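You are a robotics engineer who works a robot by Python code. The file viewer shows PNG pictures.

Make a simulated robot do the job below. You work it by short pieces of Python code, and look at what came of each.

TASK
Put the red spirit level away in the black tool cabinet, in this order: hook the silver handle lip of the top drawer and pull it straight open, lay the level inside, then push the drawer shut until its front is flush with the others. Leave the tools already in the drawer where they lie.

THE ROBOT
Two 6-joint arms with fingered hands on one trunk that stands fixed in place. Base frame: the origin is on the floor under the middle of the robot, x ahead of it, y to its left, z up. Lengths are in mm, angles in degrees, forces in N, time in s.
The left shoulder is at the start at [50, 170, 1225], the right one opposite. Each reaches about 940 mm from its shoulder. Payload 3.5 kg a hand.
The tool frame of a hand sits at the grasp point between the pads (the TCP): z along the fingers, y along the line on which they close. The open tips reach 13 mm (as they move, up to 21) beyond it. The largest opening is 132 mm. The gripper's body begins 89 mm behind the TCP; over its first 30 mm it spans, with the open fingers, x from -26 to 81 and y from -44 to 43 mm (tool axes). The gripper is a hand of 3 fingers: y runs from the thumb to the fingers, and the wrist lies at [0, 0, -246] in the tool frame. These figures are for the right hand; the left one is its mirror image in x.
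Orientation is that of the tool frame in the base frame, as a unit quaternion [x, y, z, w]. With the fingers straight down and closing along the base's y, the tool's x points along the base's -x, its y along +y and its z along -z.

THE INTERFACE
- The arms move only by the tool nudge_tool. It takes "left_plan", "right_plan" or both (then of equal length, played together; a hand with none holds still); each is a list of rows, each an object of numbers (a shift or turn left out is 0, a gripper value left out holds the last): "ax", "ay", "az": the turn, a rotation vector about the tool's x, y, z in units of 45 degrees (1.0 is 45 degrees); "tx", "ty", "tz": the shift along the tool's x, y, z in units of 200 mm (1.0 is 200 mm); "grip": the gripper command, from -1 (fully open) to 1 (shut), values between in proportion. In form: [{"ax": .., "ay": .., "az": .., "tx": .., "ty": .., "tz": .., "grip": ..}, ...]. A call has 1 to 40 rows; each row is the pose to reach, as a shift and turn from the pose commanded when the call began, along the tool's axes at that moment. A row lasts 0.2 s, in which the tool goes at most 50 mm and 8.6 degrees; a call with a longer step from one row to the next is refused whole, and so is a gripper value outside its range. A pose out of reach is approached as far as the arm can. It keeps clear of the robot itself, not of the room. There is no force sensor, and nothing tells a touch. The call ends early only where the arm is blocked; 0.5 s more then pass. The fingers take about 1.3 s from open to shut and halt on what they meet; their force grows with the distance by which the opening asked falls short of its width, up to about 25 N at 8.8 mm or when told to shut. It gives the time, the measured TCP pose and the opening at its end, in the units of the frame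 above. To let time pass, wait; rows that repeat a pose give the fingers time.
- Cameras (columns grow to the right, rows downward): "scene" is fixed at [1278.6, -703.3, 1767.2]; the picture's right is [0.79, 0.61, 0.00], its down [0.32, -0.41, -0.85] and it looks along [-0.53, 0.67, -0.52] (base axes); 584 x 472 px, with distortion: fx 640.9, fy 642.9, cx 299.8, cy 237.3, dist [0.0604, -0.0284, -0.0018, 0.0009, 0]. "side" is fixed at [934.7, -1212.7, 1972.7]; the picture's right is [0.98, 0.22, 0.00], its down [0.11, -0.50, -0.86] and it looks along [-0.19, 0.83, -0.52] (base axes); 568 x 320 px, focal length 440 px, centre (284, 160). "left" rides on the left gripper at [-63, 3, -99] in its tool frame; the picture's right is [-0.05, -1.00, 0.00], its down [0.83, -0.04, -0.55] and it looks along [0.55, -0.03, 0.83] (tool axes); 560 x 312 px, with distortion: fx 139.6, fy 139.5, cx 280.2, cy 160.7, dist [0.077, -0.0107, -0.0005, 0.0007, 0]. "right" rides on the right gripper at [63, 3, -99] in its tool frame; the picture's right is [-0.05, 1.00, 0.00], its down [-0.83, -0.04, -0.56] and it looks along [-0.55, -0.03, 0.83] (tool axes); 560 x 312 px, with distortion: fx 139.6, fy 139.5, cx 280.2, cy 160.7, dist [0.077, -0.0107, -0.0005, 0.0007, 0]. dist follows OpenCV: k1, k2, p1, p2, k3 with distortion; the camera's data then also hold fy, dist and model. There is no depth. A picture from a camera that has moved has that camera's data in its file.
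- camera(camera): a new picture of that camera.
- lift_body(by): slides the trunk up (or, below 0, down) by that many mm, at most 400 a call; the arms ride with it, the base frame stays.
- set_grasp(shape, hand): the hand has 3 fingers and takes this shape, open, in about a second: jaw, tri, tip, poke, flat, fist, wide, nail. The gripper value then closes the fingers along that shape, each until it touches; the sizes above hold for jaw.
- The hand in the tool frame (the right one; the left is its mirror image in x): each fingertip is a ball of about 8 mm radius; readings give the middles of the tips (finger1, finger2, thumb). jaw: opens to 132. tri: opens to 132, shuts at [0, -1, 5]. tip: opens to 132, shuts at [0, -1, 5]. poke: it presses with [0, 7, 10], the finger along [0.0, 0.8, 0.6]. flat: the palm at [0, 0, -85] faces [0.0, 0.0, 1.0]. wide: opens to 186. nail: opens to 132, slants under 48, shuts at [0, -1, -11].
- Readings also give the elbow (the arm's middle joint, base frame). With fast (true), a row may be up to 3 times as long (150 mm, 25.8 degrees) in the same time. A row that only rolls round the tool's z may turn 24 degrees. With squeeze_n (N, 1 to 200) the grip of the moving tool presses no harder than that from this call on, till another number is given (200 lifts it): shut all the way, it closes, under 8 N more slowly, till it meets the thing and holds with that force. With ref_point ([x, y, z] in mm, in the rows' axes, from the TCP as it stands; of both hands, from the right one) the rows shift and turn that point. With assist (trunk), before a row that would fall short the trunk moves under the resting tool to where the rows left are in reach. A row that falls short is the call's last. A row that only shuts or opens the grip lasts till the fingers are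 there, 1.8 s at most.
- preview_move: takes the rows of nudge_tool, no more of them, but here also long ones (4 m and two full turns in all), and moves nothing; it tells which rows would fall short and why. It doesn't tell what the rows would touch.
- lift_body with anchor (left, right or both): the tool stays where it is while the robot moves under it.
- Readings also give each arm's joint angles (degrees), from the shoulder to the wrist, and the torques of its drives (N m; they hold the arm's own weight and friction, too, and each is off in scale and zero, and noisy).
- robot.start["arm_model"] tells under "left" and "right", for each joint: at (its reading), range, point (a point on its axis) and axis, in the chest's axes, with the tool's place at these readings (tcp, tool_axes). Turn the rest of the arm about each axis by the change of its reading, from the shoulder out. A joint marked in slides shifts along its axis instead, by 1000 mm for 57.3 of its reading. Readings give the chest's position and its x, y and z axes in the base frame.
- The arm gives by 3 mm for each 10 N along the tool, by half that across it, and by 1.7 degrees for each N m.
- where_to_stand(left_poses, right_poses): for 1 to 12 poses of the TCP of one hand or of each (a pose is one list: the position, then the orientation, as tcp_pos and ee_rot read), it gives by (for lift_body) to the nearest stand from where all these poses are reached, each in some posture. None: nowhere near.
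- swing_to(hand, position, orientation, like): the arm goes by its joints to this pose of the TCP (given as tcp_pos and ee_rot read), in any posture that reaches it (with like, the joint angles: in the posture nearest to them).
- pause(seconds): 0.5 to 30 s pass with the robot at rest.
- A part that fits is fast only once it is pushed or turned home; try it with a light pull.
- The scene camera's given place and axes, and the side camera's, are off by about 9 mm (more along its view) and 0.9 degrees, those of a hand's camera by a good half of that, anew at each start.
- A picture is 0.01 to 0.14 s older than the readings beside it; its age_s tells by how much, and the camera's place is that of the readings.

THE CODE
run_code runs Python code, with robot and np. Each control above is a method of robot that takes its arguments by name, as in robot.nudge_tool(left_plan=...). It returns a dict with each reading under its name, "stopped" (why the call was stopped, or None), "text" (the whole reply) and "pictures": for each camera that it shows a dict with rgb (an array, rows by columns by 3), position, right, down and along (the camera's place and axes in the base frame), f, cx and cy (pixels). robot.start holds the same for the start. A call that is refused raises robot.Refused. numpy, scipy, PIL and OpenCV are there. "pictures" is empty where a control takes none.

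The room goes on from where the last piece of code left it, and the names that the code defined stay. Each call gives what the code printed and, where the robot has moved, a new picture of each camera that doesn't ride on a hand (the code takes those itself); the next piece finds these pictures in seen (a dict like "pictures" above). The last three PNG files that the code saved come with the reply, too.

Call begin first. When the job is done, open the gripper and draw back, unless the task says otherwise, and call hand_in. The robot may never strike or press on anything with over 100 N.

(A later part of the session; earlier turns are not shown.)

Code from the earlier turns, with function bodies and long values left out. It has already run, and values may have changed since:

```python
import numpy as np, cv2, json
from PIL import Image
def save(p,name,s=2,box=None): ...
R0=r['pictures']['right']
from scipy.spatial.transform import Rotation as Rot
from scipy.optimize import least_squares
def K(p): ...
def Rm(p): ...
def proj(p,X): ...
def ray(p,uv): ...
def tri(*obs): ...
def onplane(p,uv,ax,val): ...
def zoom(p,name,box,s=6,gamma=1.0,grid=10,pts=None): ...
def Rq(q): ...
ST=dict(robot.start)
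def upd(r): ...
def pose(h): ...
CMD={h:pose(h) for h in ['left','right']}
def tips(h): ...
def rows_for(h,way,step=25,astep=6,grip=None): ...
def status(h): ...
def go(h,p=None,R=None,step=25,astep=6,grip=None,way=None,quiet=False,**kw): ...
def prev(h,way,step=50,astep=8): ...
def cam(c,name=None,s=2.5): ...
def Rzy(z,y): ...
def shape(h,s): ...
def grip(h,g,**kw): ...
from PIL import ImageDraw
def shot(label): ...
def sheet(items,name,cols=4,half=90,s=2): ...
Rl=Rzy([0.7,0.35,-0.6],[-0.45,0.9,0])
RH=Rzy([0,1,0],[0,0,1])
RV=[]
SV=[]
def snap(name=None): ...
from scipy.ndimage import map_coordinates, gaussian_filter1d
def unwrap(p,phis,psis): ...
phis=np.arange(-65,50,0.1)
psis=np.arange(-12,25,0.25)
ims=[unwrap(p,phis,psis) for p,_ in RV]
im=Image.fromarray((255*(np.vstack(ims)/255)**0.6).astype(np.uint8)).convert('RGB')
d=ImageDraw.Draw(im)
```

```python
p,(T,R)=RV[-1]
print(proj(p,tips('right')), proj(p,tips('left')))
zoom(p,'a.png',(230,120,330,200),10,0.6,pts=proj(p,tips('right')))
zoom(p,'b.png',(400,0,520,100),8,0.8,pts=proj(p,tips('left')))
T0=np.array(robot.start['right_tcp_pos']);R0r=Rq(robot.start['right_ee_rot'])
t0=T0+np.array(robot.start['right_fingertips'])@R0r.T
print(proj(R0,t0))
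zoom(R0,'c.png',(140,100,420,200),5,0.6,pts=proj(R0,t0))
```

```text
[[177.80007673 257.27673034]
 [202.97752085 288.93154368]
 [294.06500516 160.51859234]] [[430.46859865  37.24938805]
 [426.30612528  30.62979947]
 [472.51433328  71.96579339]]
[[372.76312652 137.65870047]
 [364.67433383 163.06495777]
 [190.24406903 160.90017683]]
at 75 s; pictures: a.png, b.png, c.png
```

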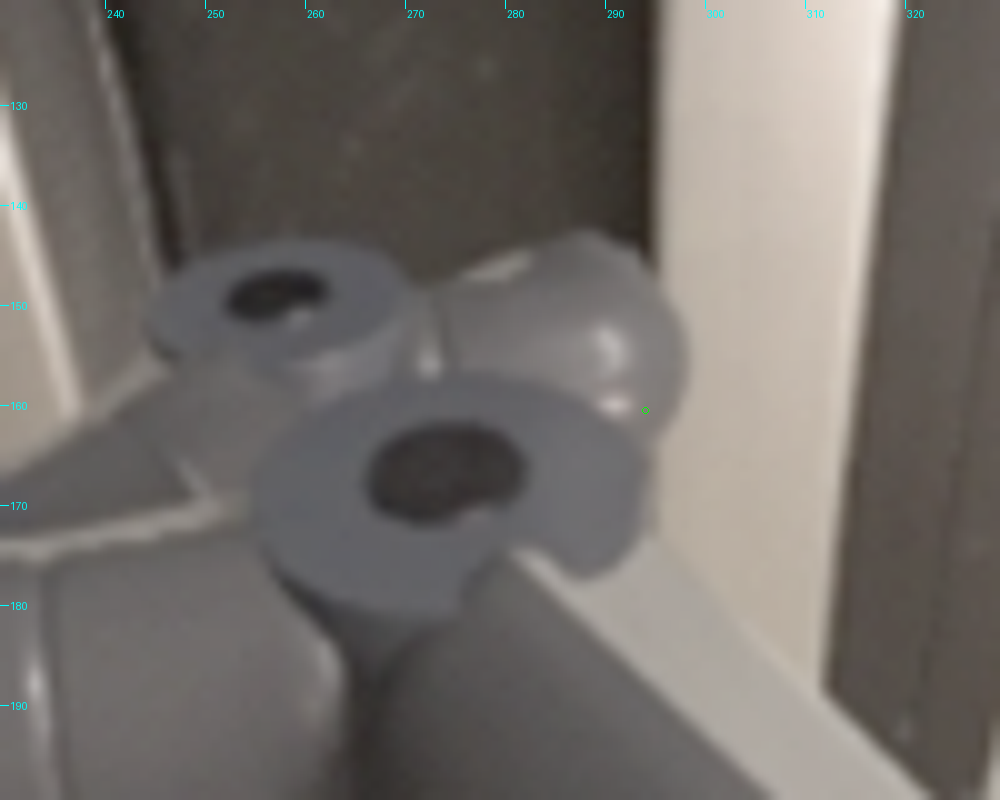

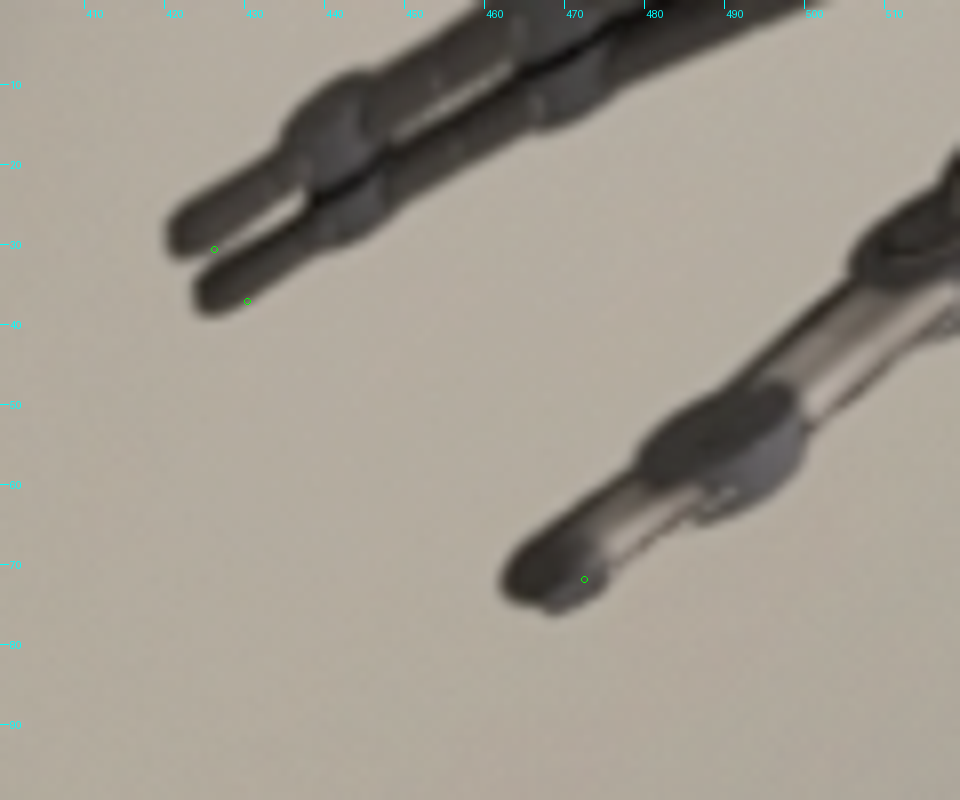

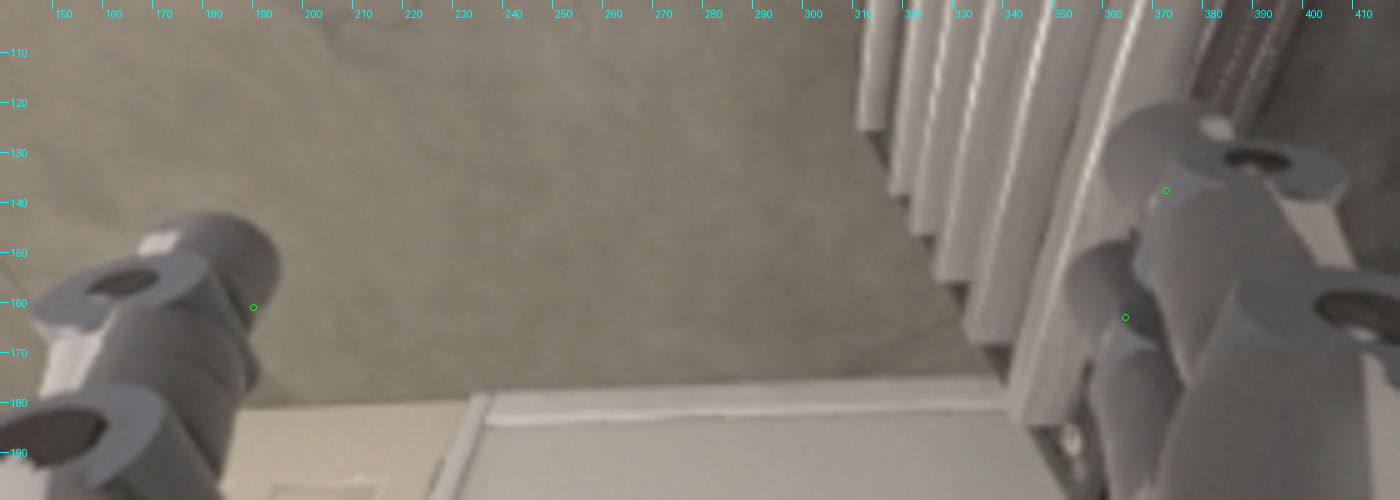

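```python
def corr(p,x):
    M=Rm(p); q=dict(p); q['position']=p['position']+M.T@x[:3]
    M2=Rot.from_rotvec(np.radians(x[3:6])).as_matrix()@M
    q['right'],q['down'],q['along']=M2; return q
lt=tips('left')
obs=[(R0,t0[0],(372.5,130.7),1.2),(R0,t0[1],(364,157.3),1.2),(R0,t0[2],(183.3,152.7),1.2),
     (RV[4][0],tips('right')[2],(288.4,155),1.0),
     (RV[4][0],lt[0],(427.5,35.2),0.9),(RV[4][0],lt[1],(424,28.2),0.9),(RV[4][0],lt[2],(468.5,70.8),0.9),
     (RV[0][0],lt[2],(910/2.5-.3,194/2.5-.3),0.9),(RV[1][0],lt[2],(1054/2.5-.3,179/2.5-.3),0.9),(RV[2][0],lt[2],(978/2.5-.3,347/2.5-.3),0.9),(RV[3][0],lt[2],(1274/2.5-.3,166/2.5-.3),0.9)]
lines={'l1b':{0:-33.3,1:-5.4,2:-4.9,3:31.2,4:5.1},'l1t':{0:-28.6,1:1.1,2:1.6,3:36.6,4:14.2},'l2b':{0:-48.2,1:-29.6,2:-29,3:1.3,4:-29.9},
'l2t':{0:-45.1,1:-24.2,2:-23.6,3:9.3,4:-22.3},'l2root':{0:-40.3,1:-20.6,2:-20,4:-17.5},'top':{0:-16,1:11.6,2:11.9,3:39.8,4:24},'l3t':{0:-55.6,1:-42.5,2:-42,3:-22.4,4:-46.9}}
def f(x):
    res=list(x[:3]/4)+list(x[3:6]/0.45)
    for p,X,uv,s in obs: res+=list((proj(corr(p,x),X)[0]-uv)/s)
    for i,(k,o) in enumerate(lines.items()):
        y,z=x[6+2*i:8+2*i]
        for j,a in o.items():
            p=RV[j][0]; a=np.radians(a); uv=proj(p,p['position']+200*np.array([.1,np.cos(a),np.sin(a)]))[0]
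            o_,v=ray(corr(p,x),uv)
            res.append((np.arctan2(z-o_[2],y-o_[1])-np.arctan2(v[2],v[1]))/np.radians(0.35))
    return np.array(res)
s=least_squares(f,np.r_[np.zeros(6),np.tile([210,870],len(lines))])
print(s.x[:6].round(2),s.fun.round(1))
for i,k in enumerate(lines): print(k,s.x[6+2*i:8+2*i].round(1))
print(np.sqrt(np.diag(np.linalg.inv(s.jac.T@s.jac))).round(2))
XR=s.x[:6].copy()
```

```text
[ 2.37  5.27  3.27 -0.11 -0.45  0.11] [ 0.6  1.3  0.8 -0.3 -1.   0.2 -1.4 -0.1 -1.2  0.1 -0.4  1.5  1.9 -1.
  1.   0.4  0.4  0.6  1.9 -1.4 -0.6  0.7  0.3  0.  -1.   0.4 -1.  -0.
 -0.1 -0.4 -0.4 -0.4  0.8  0.2 -0.3 -0.3 -0.1  0.4 -0.3  0.  -0.3 -0.1
  0.4 -0.1 -0.2 -0.5 -0.1  0.6  0.   0.1 -0.4  0.2  0.6 -0.9 -0.7 -0.
  0.9 -0.1  0.  -0.3  0.   0.3]
l1b [202.6 901.9]
l1t [202.9 924.7]
l2b [202.6 808.6]
l2t [203.4 831.4]
l2root [238.7 833.5]
top [236.9 968. ]
l3t [203.9 738.7]
[0.59 0.63 0.81 0.2  0.14 0.15 1.85 0.7  1.81 0.74 2.07 1.01 1.99 0.86
 5.29 2.19 2.22 0.98 2.77 2.03]
at 75 s; pictures: none, as the robot has not moved
```

```python
def fix(h,p,R=None,**kw):
    # move so that the MEASURED position becomes p
    off=CMD[h][0]-pose(h)[0]
    return go(h,np.array(p,float)+off,R,**kw)
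fix('right',[655,175,878],RH,step=8); upd(robot.pause(seconds=0.5)); status('right')
fix('right',[655,205,878],RH,step=5); upd(robot.pause(seconds=0.5)); status('right'); print(ST['right_fingertips'],tips('right')[2])
snap('a.png')
zoom(SV[-1][0],'b.png',(250,270,390,390),7,0.7)
```

```text
err [ 1.2 -1.1 -2.5] 0.47
right tcp [653.2 173.4 876.4] z [ 0.004  1.    -0.006] y [-0.004  0.006  1.   ] w 0.1 q [-9.1, 74.9, 0.0, 12.1, 92.2, -80.9, -105.5] tau [-1.49, 14.28, -0.13, -5.65, 1.02, -0.21, 0.04] chest 1042.7 stop None
right tcp [653.2 173.4 876.4] z [ 0.004  1.    -0.006] y [-0.004  0.006  1.   ] w 0.1 q [-9.1, 74.9, 0.0, 12.1, 92.2, -80.9, -105.5] tau [-0.98, 14.73, 0.2, -6.08, 0.98, -0.24, 0.07] chest 1042.7 stop None
err [ 2.1  0.1 -3. ] 0.47
right tcp [655.9 206.2 877.5] z [ 0.004  1.    -0.006] y [-0.004  0.006  1.   ] w 0.1 q [-12.0, 75.1, 0.0, 12.5, 92.9, -78.1, -105.4] tau [-1.24, 14.5, 0.23, -5.69, 1.01, -0.2, 0.05] chest 1042.7 stop None
right tcp [655.9 206.1 877.3] z [ 0.004  1.    -0.006] y [-0.004  0.006  1.   ] w 0.1 q [-12.0, 75.1, 0.0, 12.5, 92.9, -78.1, -105.4] tau [-1.27, 14.59, -0.27, -5.68, 0.95, -0.24, 0.09] chest 1042.7 stop None
[[11.6, -34.5, -76.1], [-12.4, -33.9, -77.3], [0.2, 9.0, -6.0]] [655.63639147 200.15199582 886.33281555]
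at 79 s; pictures: scene, side, a.png, b.png
```

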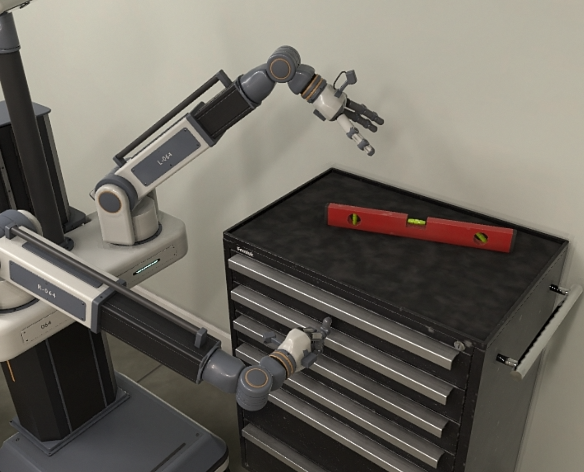

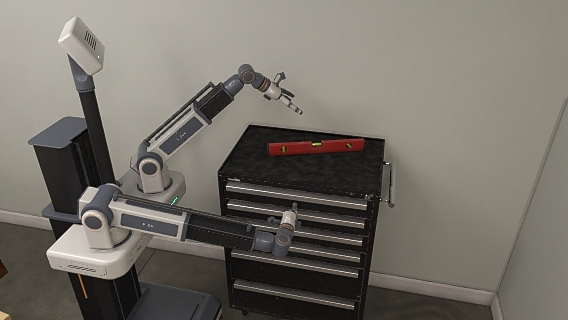

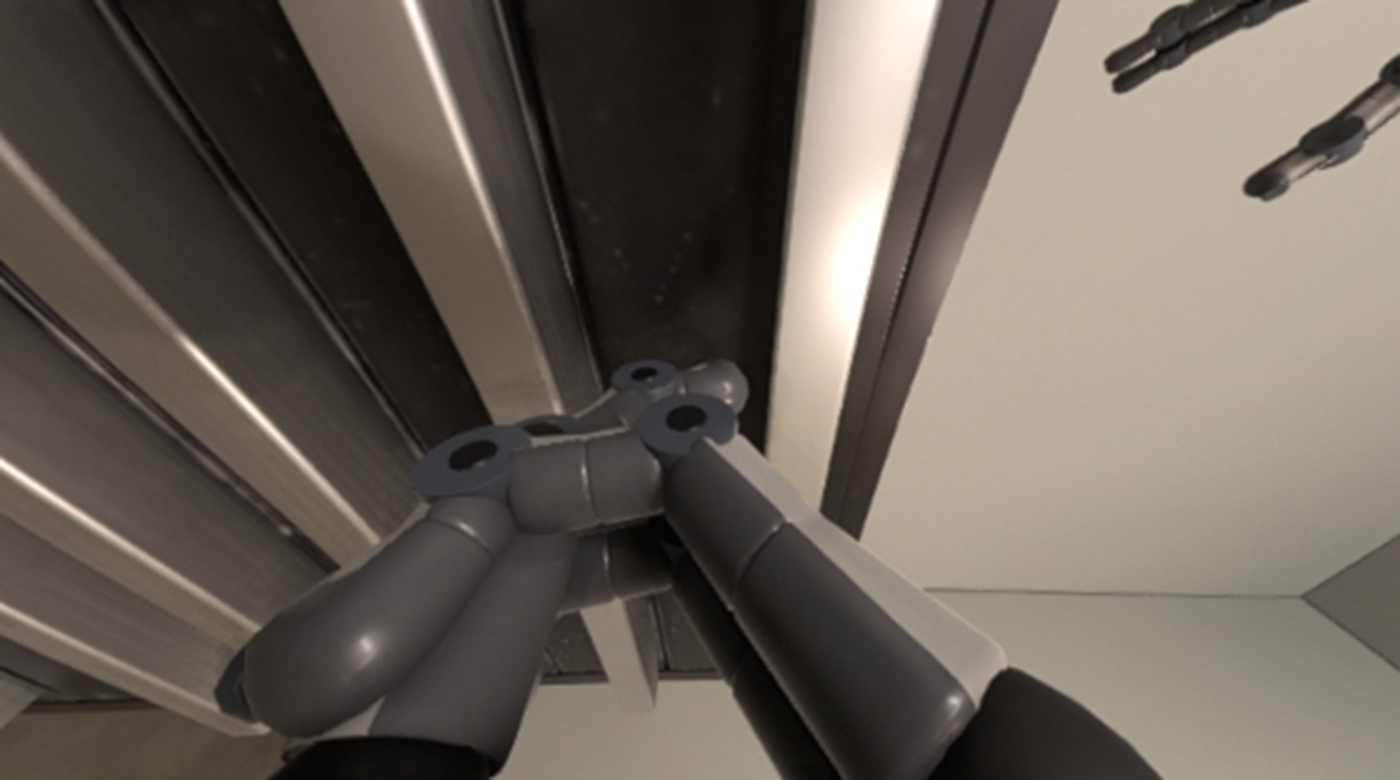

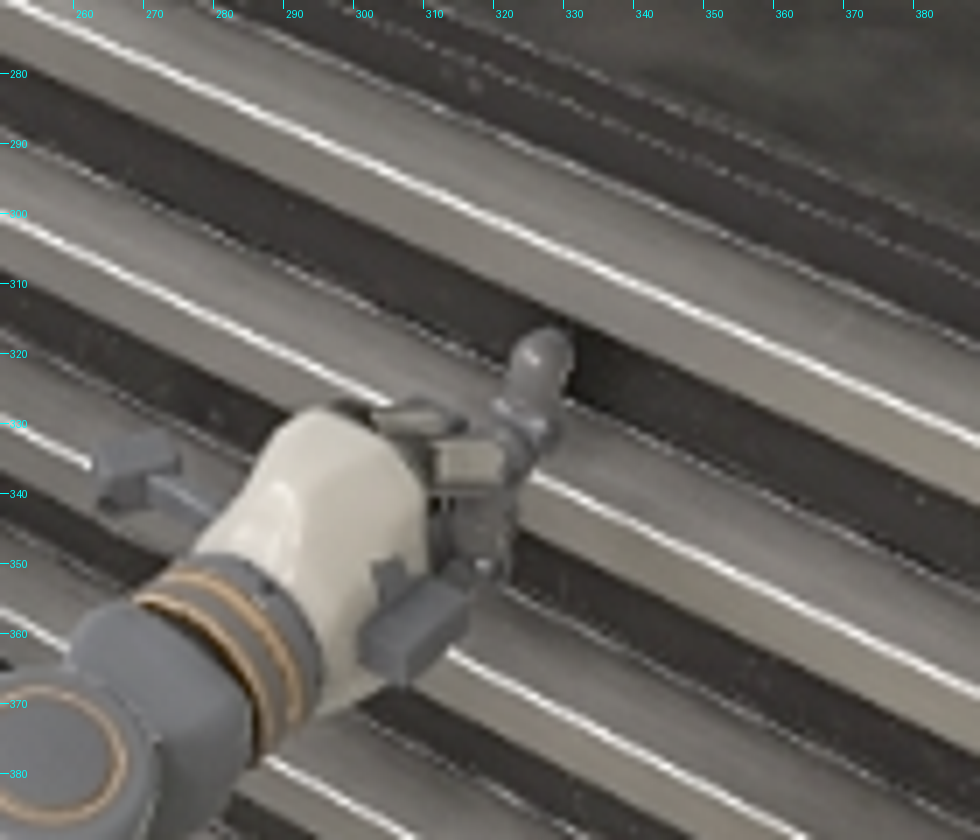

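```python
fix('right',[655,226,879],RH,step=4); upd(robot.pause(seconds=0.5)); print(ST['right_fingertips'],tips('right')[2])
snap('a.png')
fix('right',[655,226,898],RH,step=4); upd(robot.pause(seconds=0.5)); print(ST['right_fingertips'],tips('right')[2])
snap('b.png')
zoom(SV[-1][0],'c.png',(250,260,390,380),7,0.7)
```

```text
err [ 2.7 -0.3 -2.1] 0.47
right tcp [655.6 225.7 880.1] z [ 0.004  1.    -0.006] y [-0.004  0.006  1.   ] w 0.1 q [-13.8, 75.5, 0.0, 12.7, 93.3, -76.3, -105.1] tau [-1.06, 14.25, -0.07, -6.05, 1.08, -0.18, 0.06] chest 1042.7 stop None
[[11.6, -34.5, -76.1], [-12.4, -33.9, -77.3], [0.2, 9.0, -6.0]] [655.33639147 219.65199582 889.03281555]
err [ 0.3  0.1 -1.1] 0.47
right tcp [652.6 226.5 899.1] z [ 0.004  1.    -0.006] y [-0.004  0.006  1.   ] w 0.1 q [-14.0, 77.1, 0.0, 12.4, 93.0, -76.0, -103.5] tau [-1.1, 15.32, -0.29, -4.61, 0.92, -0.24, 0.12] chest 1042.7 stop None
[[11.6, -34.5, -76.1], [-12.4, -33.9, -77.3], [0.2, 9.0, -6.0]] [652.33639147 220.55199582 907.83281555]
at 83 s; pictures: scene, side, a.png, b.png, c.png
```

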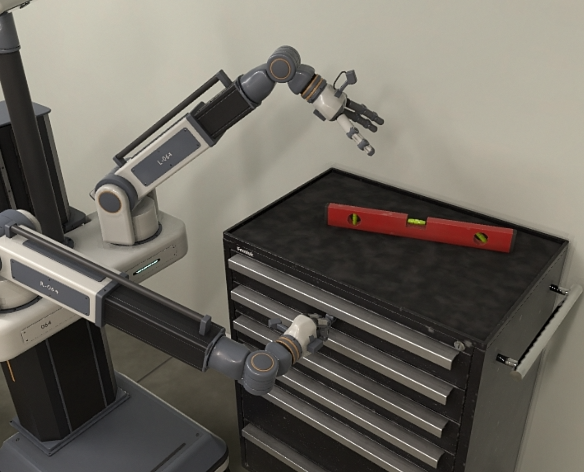

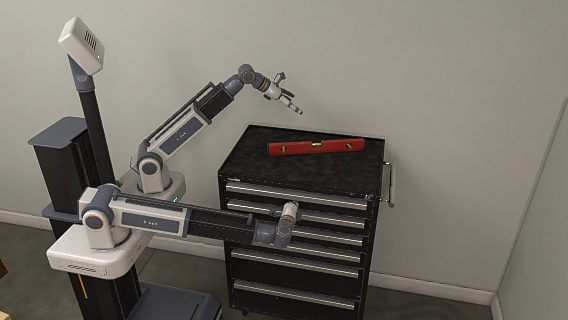

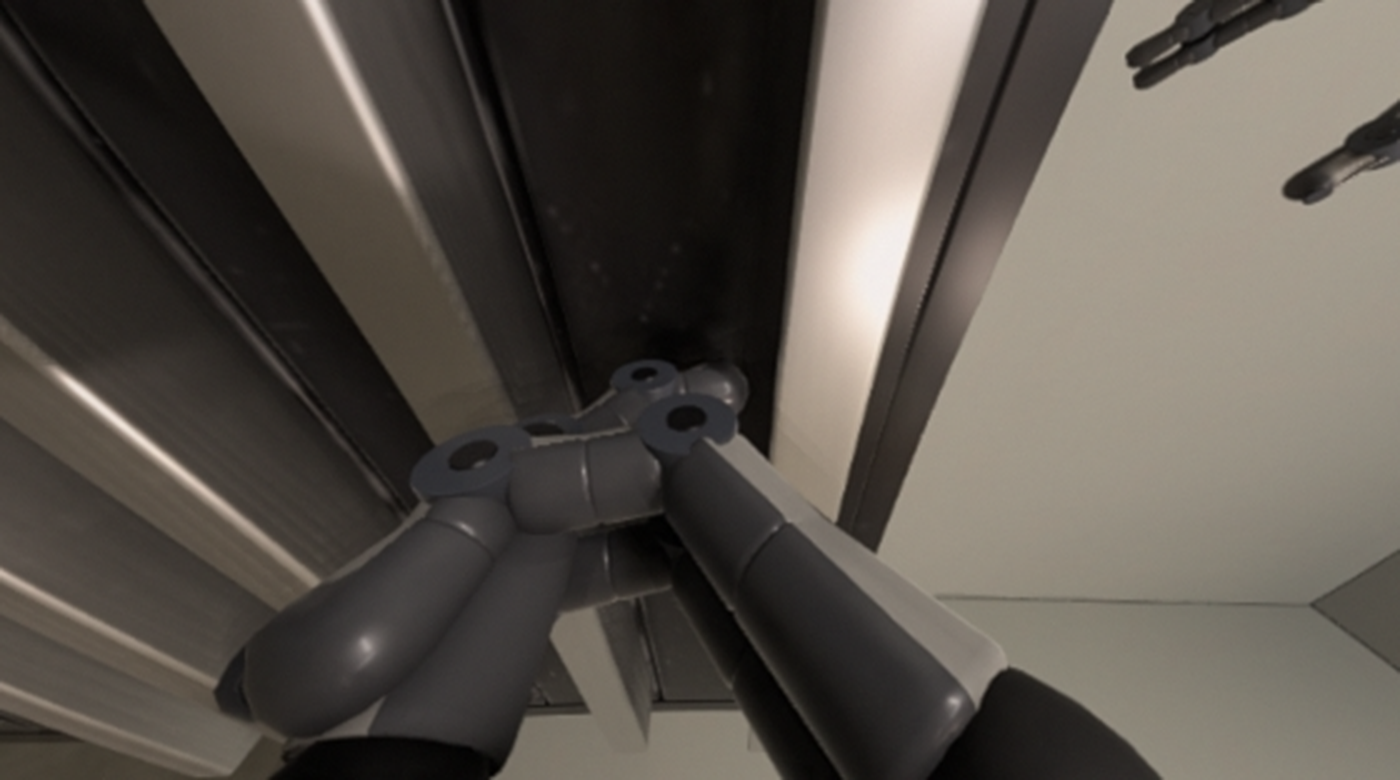

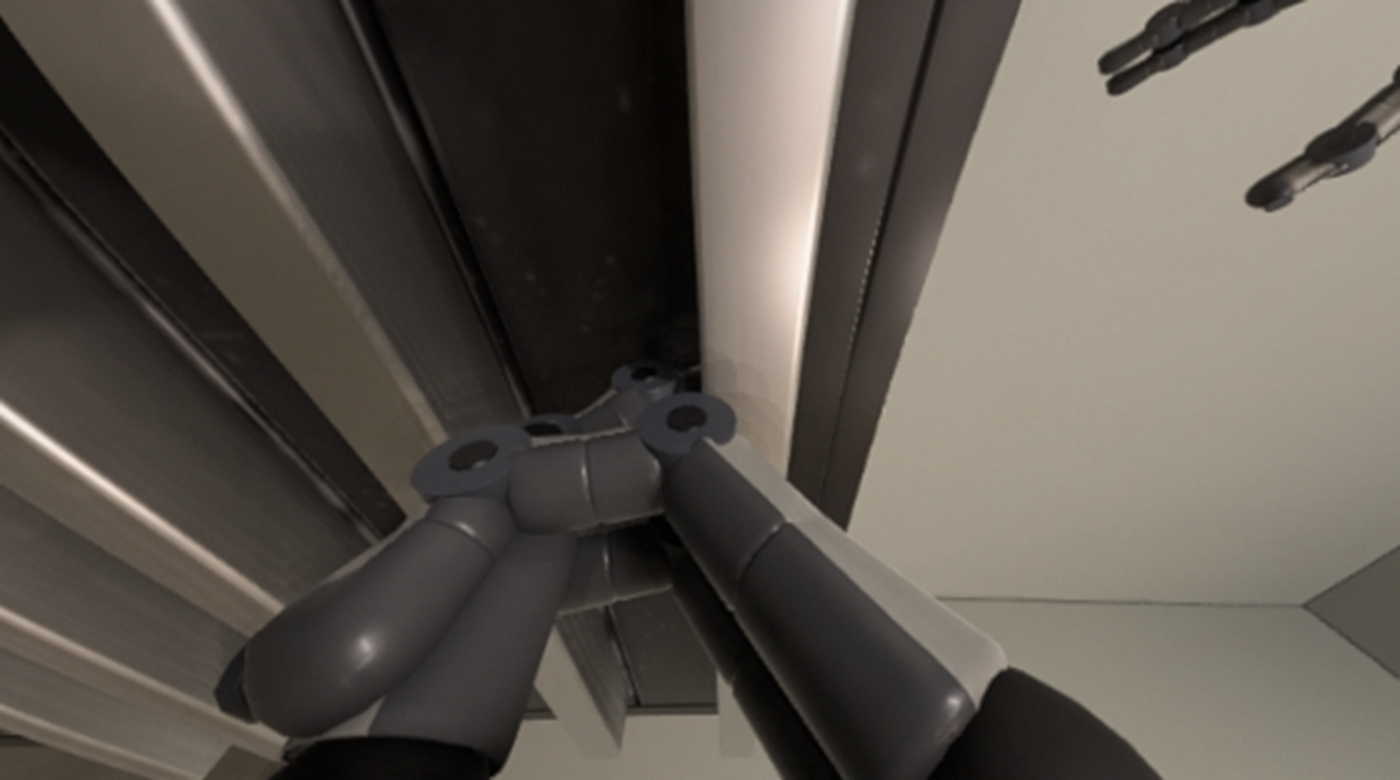

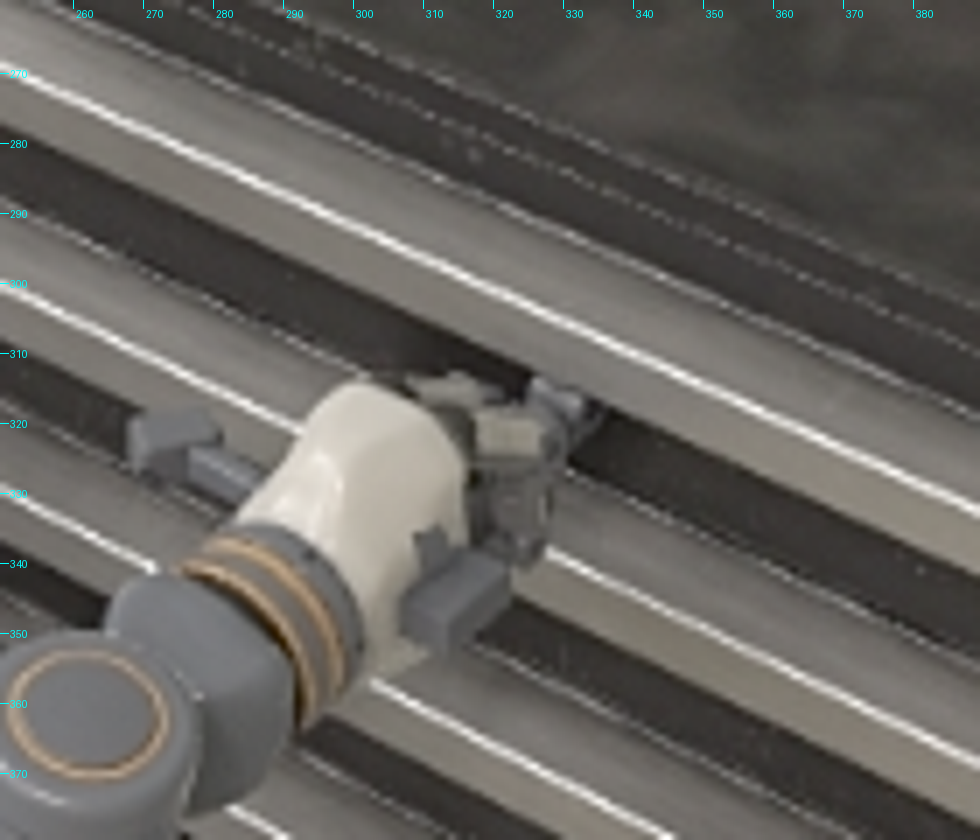

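```python
RH8=Rot.from_euler('x',8,degrees=True).as_matrix()@RH
tipl=np.array([0.2,9,-6])
tipw=CMD['right'][0]+RH@tipl+np.array([0,-2,1.5])
go('right',tipw-RH8@tipl,RH8,astep=2); print(ST['right_fingertips'][2],tips('right')[2])
for i in range(4):
    go('right',CMD['right'][0]+[0,-6,0],step=2); print(ST['right_fingertips'][2],tips('right')[2].round(1))
snap('a.png')
zoom(SV[-1][0],'c.png',(220,230,480,400),4,0.7)
```

```text
err [ 2.3  0.6 -2.4] 0.44
right tcp [654.6 226.2 900.2] z [0.006 0.991 0.134] y [-0.    -0.134  0.991] w 0.1 q [-14.2, 74.2, 0.0, 12.9, 101.5, -78.4, -108.0] tau [-0.59, 14.52, -0.13, -6.38, 0.86, -0.34, 0.07] chest 1042.7 stop None
[0.2, 9.0, -6.0] [654.36271849 219.04894793 908.31456418]
err [ 1.6  3.4 -3.4] 0.39
right tcp [653.9 223.  899.2] z [0.002 0.991 0.137] y [-0.006 -0.137  0.991] w 0.1 q [-13.7, 74.2, 0.0, 12.9, 101.6, -79.0, -108.4] tau [1.07, 13.67, 0.26, -7.17, 0.82, -0.42, 0.08] chest 1041.6 stop None
[-0.3, 7.4, -5.7] [654.1 216.3 905.8]
err [ 1.2  5.9 -1.1] 0.43
right tcp [653.5 219.5 901.5] z [0.001 0.991 0.137] y [-0.007 -0.137  0.991] w 0.1 q [-13.4, 74.3, 0.0, 12.8, 101.4, -79.4, -108.2] tau [3.25, 13.0, 0.02, -9.04, 0.56, -0.7, 0.13] chest 1041.6 stop None
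[-0.7, 5.2, -3.6] [654.2 215.2 906.2]
err [ 0.9  9.2 -0.9] 0.51
right tcp [653.2 216.8 901.7] z [-0.002  0.991  0.134] y [-0.007 -0.134  0.991] w 0.1 q [-13.1, 74.3, 0.0, 12.8, 101.2, -79.7, -108.1] tau [8.17, 11.04, -0.19, -11.68, 0.47, -0.95, 0.09] chest 1044.2 stop None
[0.1, 3.5, -4.2] [653.1 212.2 904.6]
err [ 1.8  4.1 -3.1] 0.56
right tcp [654.1 205.7 899.5] z [0.004 0.991 0.134] y [-0.007 -0.134  0.991] w 0.1 q [-12.1, 74.1, 0.0, 12.7, 101.0, -80.5, -108.1] tau [2.47, 14.98, -0.14, -7.25, 1.47, -0.28, 0.02] chest 1043.1 stop None
[-0.5, 9.2, -8.7] [654.5 195.8 907.5]
at 88 s; pictures: scene, side, a.png, c.png
```

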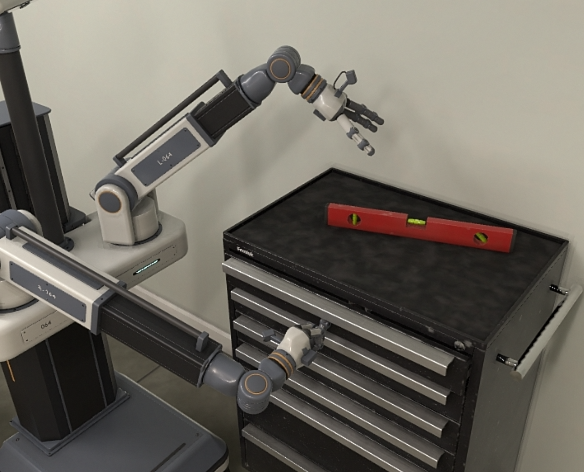

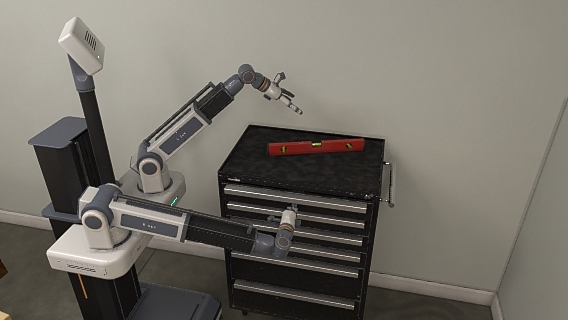

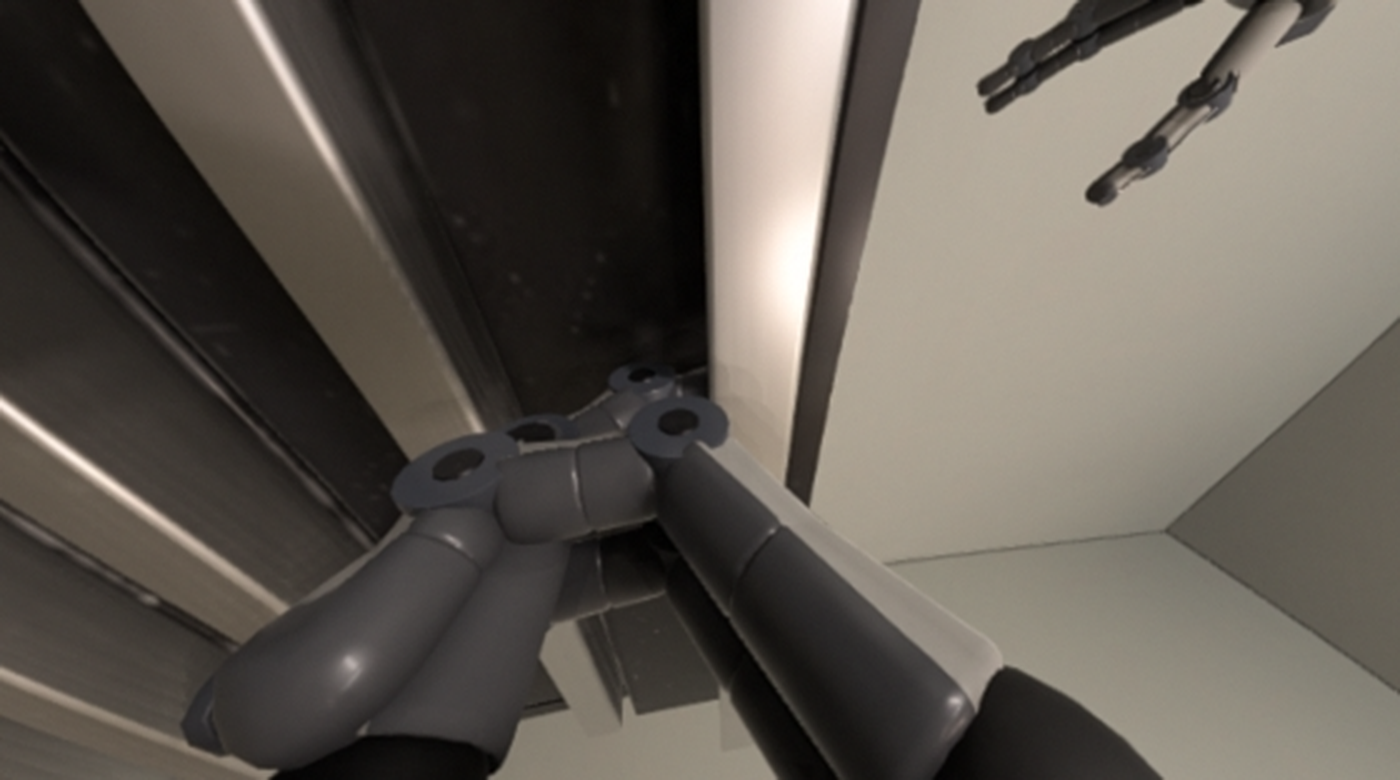

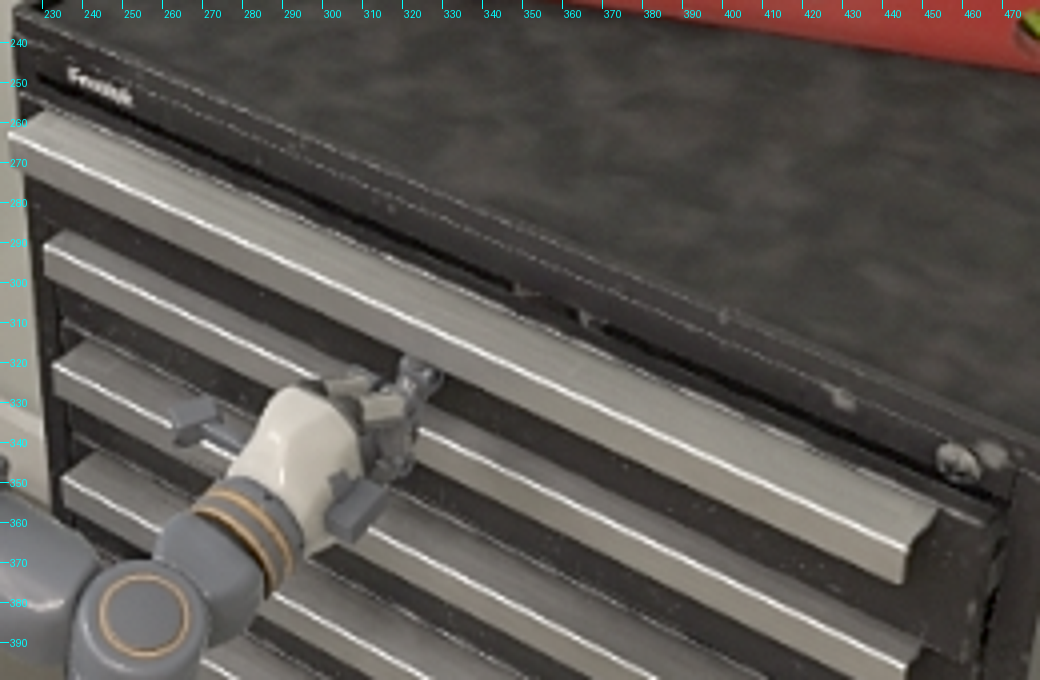

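```python
for i in range(4):
    r=go('right',CMD['right'][0]+[0,-50,0],step=6); print(ST['right_fingertips'][2],tips('right')[2].round(1))
    if ST['right_joint torques'][0]>7 or r['stopped']: break
snap('a.png')
zoom(SV[-1][0],'c.png',(130,220,500,472),4,0.7,20)
```

```text
err [ 1.   1.9 -2.3] 0.29
right tcp [653.3 153.5 900.3] z [0.001 0.991 0.137] y [-0.004 -0.137  0.991] w 0.1 q [-7.5, 73.9, 0.0, 12.1, 99.7, -85.0, -107.5] tau [1.68, 13.76, -0.03, -9.1, 1.06, -0.75, 0.0] chest 1043.2 stop None
[0.5, 6.6, -5.6] [652.8 147.1 906.1]
err [ 1.4  3.6 -1.4] 0.53
right tcp [653.7 105.2 901.2] z [0.002 0.991 0.137] y [-0.009 -0.137  0.991] w 0.1 q [-2.9, 73.8, 0.0, 11.9, 98.4, -89.3, -107.0] tau [1.69, 14.13, -0.29, -6.71, 1.11, -0.37, 0.06] chest 1043.2 stop None
[-0.3, 6.3, -5.0] [653.9  99.4 906.8]
err [ 1.6  2.7 -2. ] 0.43
right tcp [653.9  54.3 900.6] z [0.001 0.991 0.137] y [-0.007 -0.137  0.991] w 0.1 q [2.0, 73.7, 0.0, 11.9, 97.0, -94.0, -106.3] tau [1.74, 14.38, -0.36, -6.04, 1.14, -0.29, 0.08] chest 1043.2 stop None
[0.4, 7.3, -5.7] [653.4  47.7 907. ]
err [ 1.4  2.9 -2.1] 0.44
right tcp [653.7   4.5 900.5] z [-0.     0.991  0.134] y [-0.006 -0.134  0.991] w 0.1 q [6.6, 73.9, 0.0, 12.1, 95.8, -98.4, -105.6] tau [2.1, 15.61, -0.02, -5.46, 1.59, -0.12, 0.12] chest 1043.1 stop None
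[0.4, 7.3, -5.7] [653.3  -2.1 907. ]
at 97 s; pictures: scene, side, a.png, c.png
```

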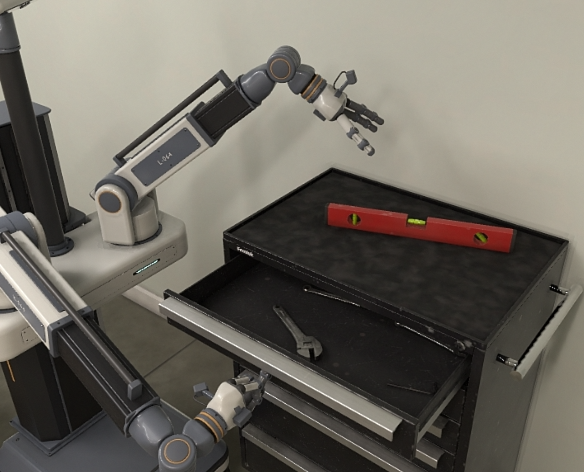

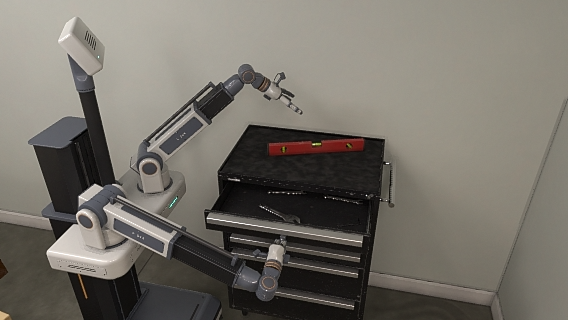

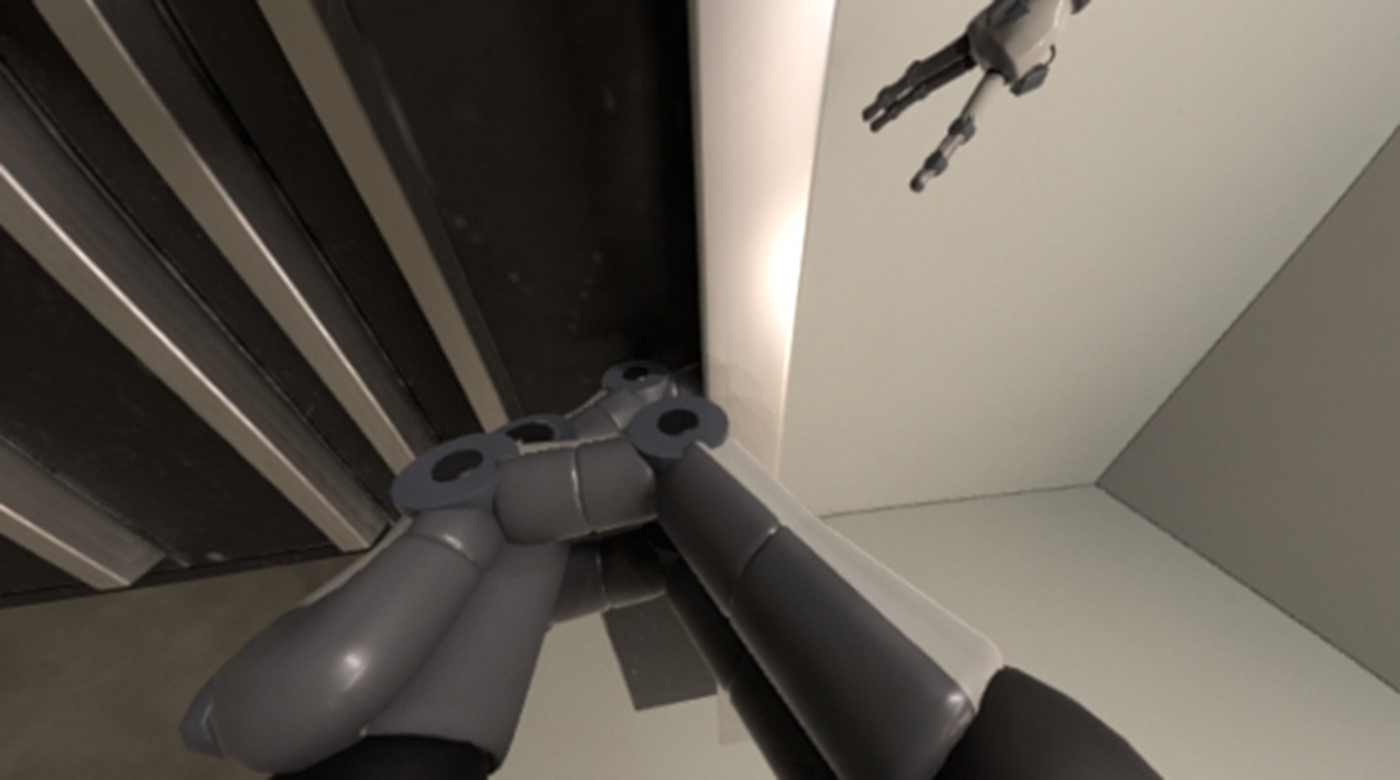

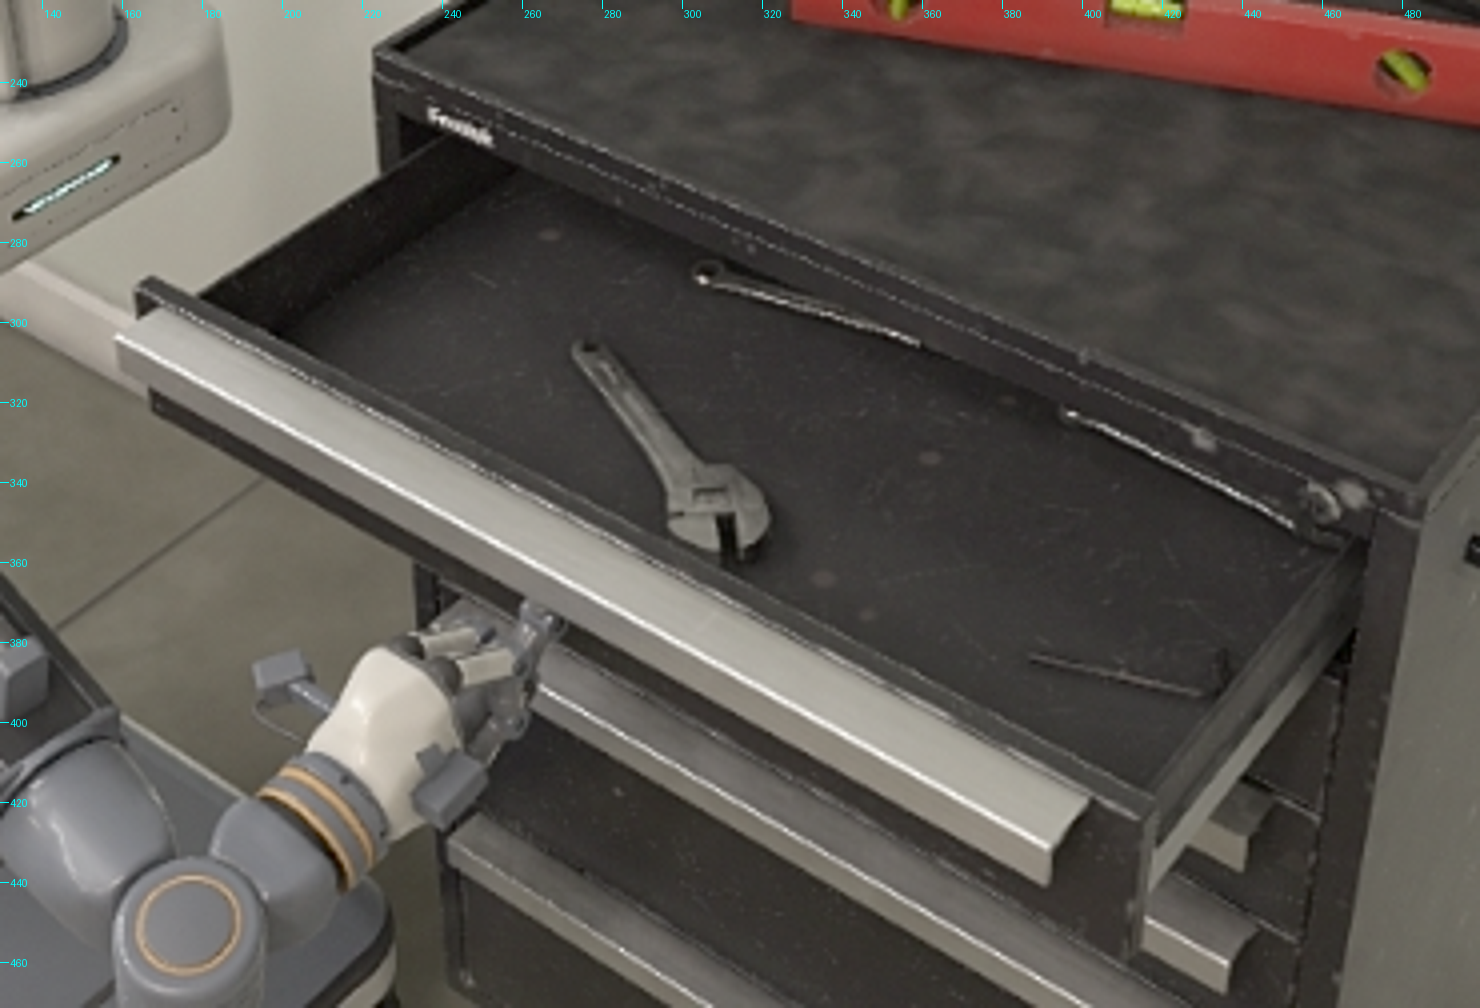

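```python
for i in range(7):
    r=go('right',CMD['right'][0]+[0,-15,0],step=5); print(ST['right_fingertips'][2],tips('right')[2].round(1))
    if ST['right_joint torques'][0]>4.5 or r['stopped']: break
snap()
zoom(SV[-1][0],'c.png',(110,220,500,472),4,0.7,20)
zoom(SV[-1][1],'b.png',(180,150,400,290),6,0.7,20)
```

```text
err [ 1.2  2.2 -1. ] 0.47
right tcp [653.5 -11.2 901.6] z [0.002 0.991 0.134] y [-0.006 -0.134  0.991] w 0.1 q [8.1, 73.9, 0.0, 12.2, 95.4, -99.8, -105.4] tau [1.95, 15.32, -0.24, -6.06, 1.39, -0.45, 0.12] chest 1043.2 stop None
[-0.4, 5.5, -5.0] [653.9 -16.9 906.4]
err [ 1.2  1.8 -0.8] 0.43
right tcp [653.5 -26.6 901.8] z [0.001 0.991 0.137] y [-0.007 -0.137  0.991] w 0.1 q [9.5, 74.0, 0.0, 12.3, 95.1, -101.2, -105.2] tau [1.81, 15.15, 0.13, -5.25, 1.56, -0.19, 0.08] chest 1043.1 stop None
[-0.4, 6.8, -6.2] [653.8 -33.7 907.7]
err [ 0.9  2.4 -1.1] 0.49
right tcp [653.2 -41.  901.5] z [0.004 0.991 0.137] y [-0.007 -0.137  0.991] w 0.1 q [10.9, 74.1, 0.0, 12.5, 94.7, -102.4, -105.1] tau [1.66, 15.37, -0.12, -6.36, 1.44, -0.54, 0.11] chest 1043.1 stop None
[-0.4, 6.8, -6.2] [653.5 -48.1 907.4]
err [ 2.1  0.1 -1. ] 0.49
right tcp [654.4 -58.3 901.6] z [0.004 0.991 0.137] y [-0.007 -0.137  0.991] w 0.1 q [12.3, 74.2, 0.0, 12.6, 94.4, -103.8, -104.9] tau [1.77, 15.38, 0.21, -6.19, 1.32, -0.39, 0.12] chest 1043.1 stop None
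[-0.4, 6.8, -6.2] [654.7 -65.4 907.5]
err [ 0.9  3.  -0.9] 0.39
right tcp [653.2 -70.4 901.7] z [0.002 0.991 0.137] y [-0.006 -0.137  0.991] w 0.1 q [13.6, 74.3, 0.0, 12.8, 94.1, -105.1, -104.7] tau [1.47, 15.1, -0.12, -7.27, 1.29, -0.87, 0.08] chest 1043.1 stop None
[0.6, 5.3, -5.0] [652.6 -76.1 906.3]
err [ 1.1  1.  -1.5] 0.43
right tcp [653.4 -87.4 901.1] z [0.001 0.991 0.137] y [-0.007 -0.137  0.991] w 0.1 q [15.0, 74.3, 0.0, 13.0, 93.7, -106.4, -104.5] tau [2.26, 15.08, -0.03, -5.55, 1.25, -0.36, 0.11] chest 1043.1 stop None
[-0.1, 7.5, -5.7] [653.4 -94.1 907.7]
err [ 0.4  1.6 -1.8] 0.39
right tcp [ 652.7 -101.8  900.8] z [0.002 0.991 0.137] y [-0.006 -0.137  0.991] w 0.1 q [16.3, 74.4, 0.0, 13.3, 93.4, -107.6, -104.3] tau [1.75, 15.68, -0.2, -4.79, 1.27, -0.1, 0.08] chest 1043.1 stop None
[-0.1, 7.5, -5.7] [ 652.7 -108.5  907.4]
at 104 s; pictures: scene, side, c.png, b.png
```

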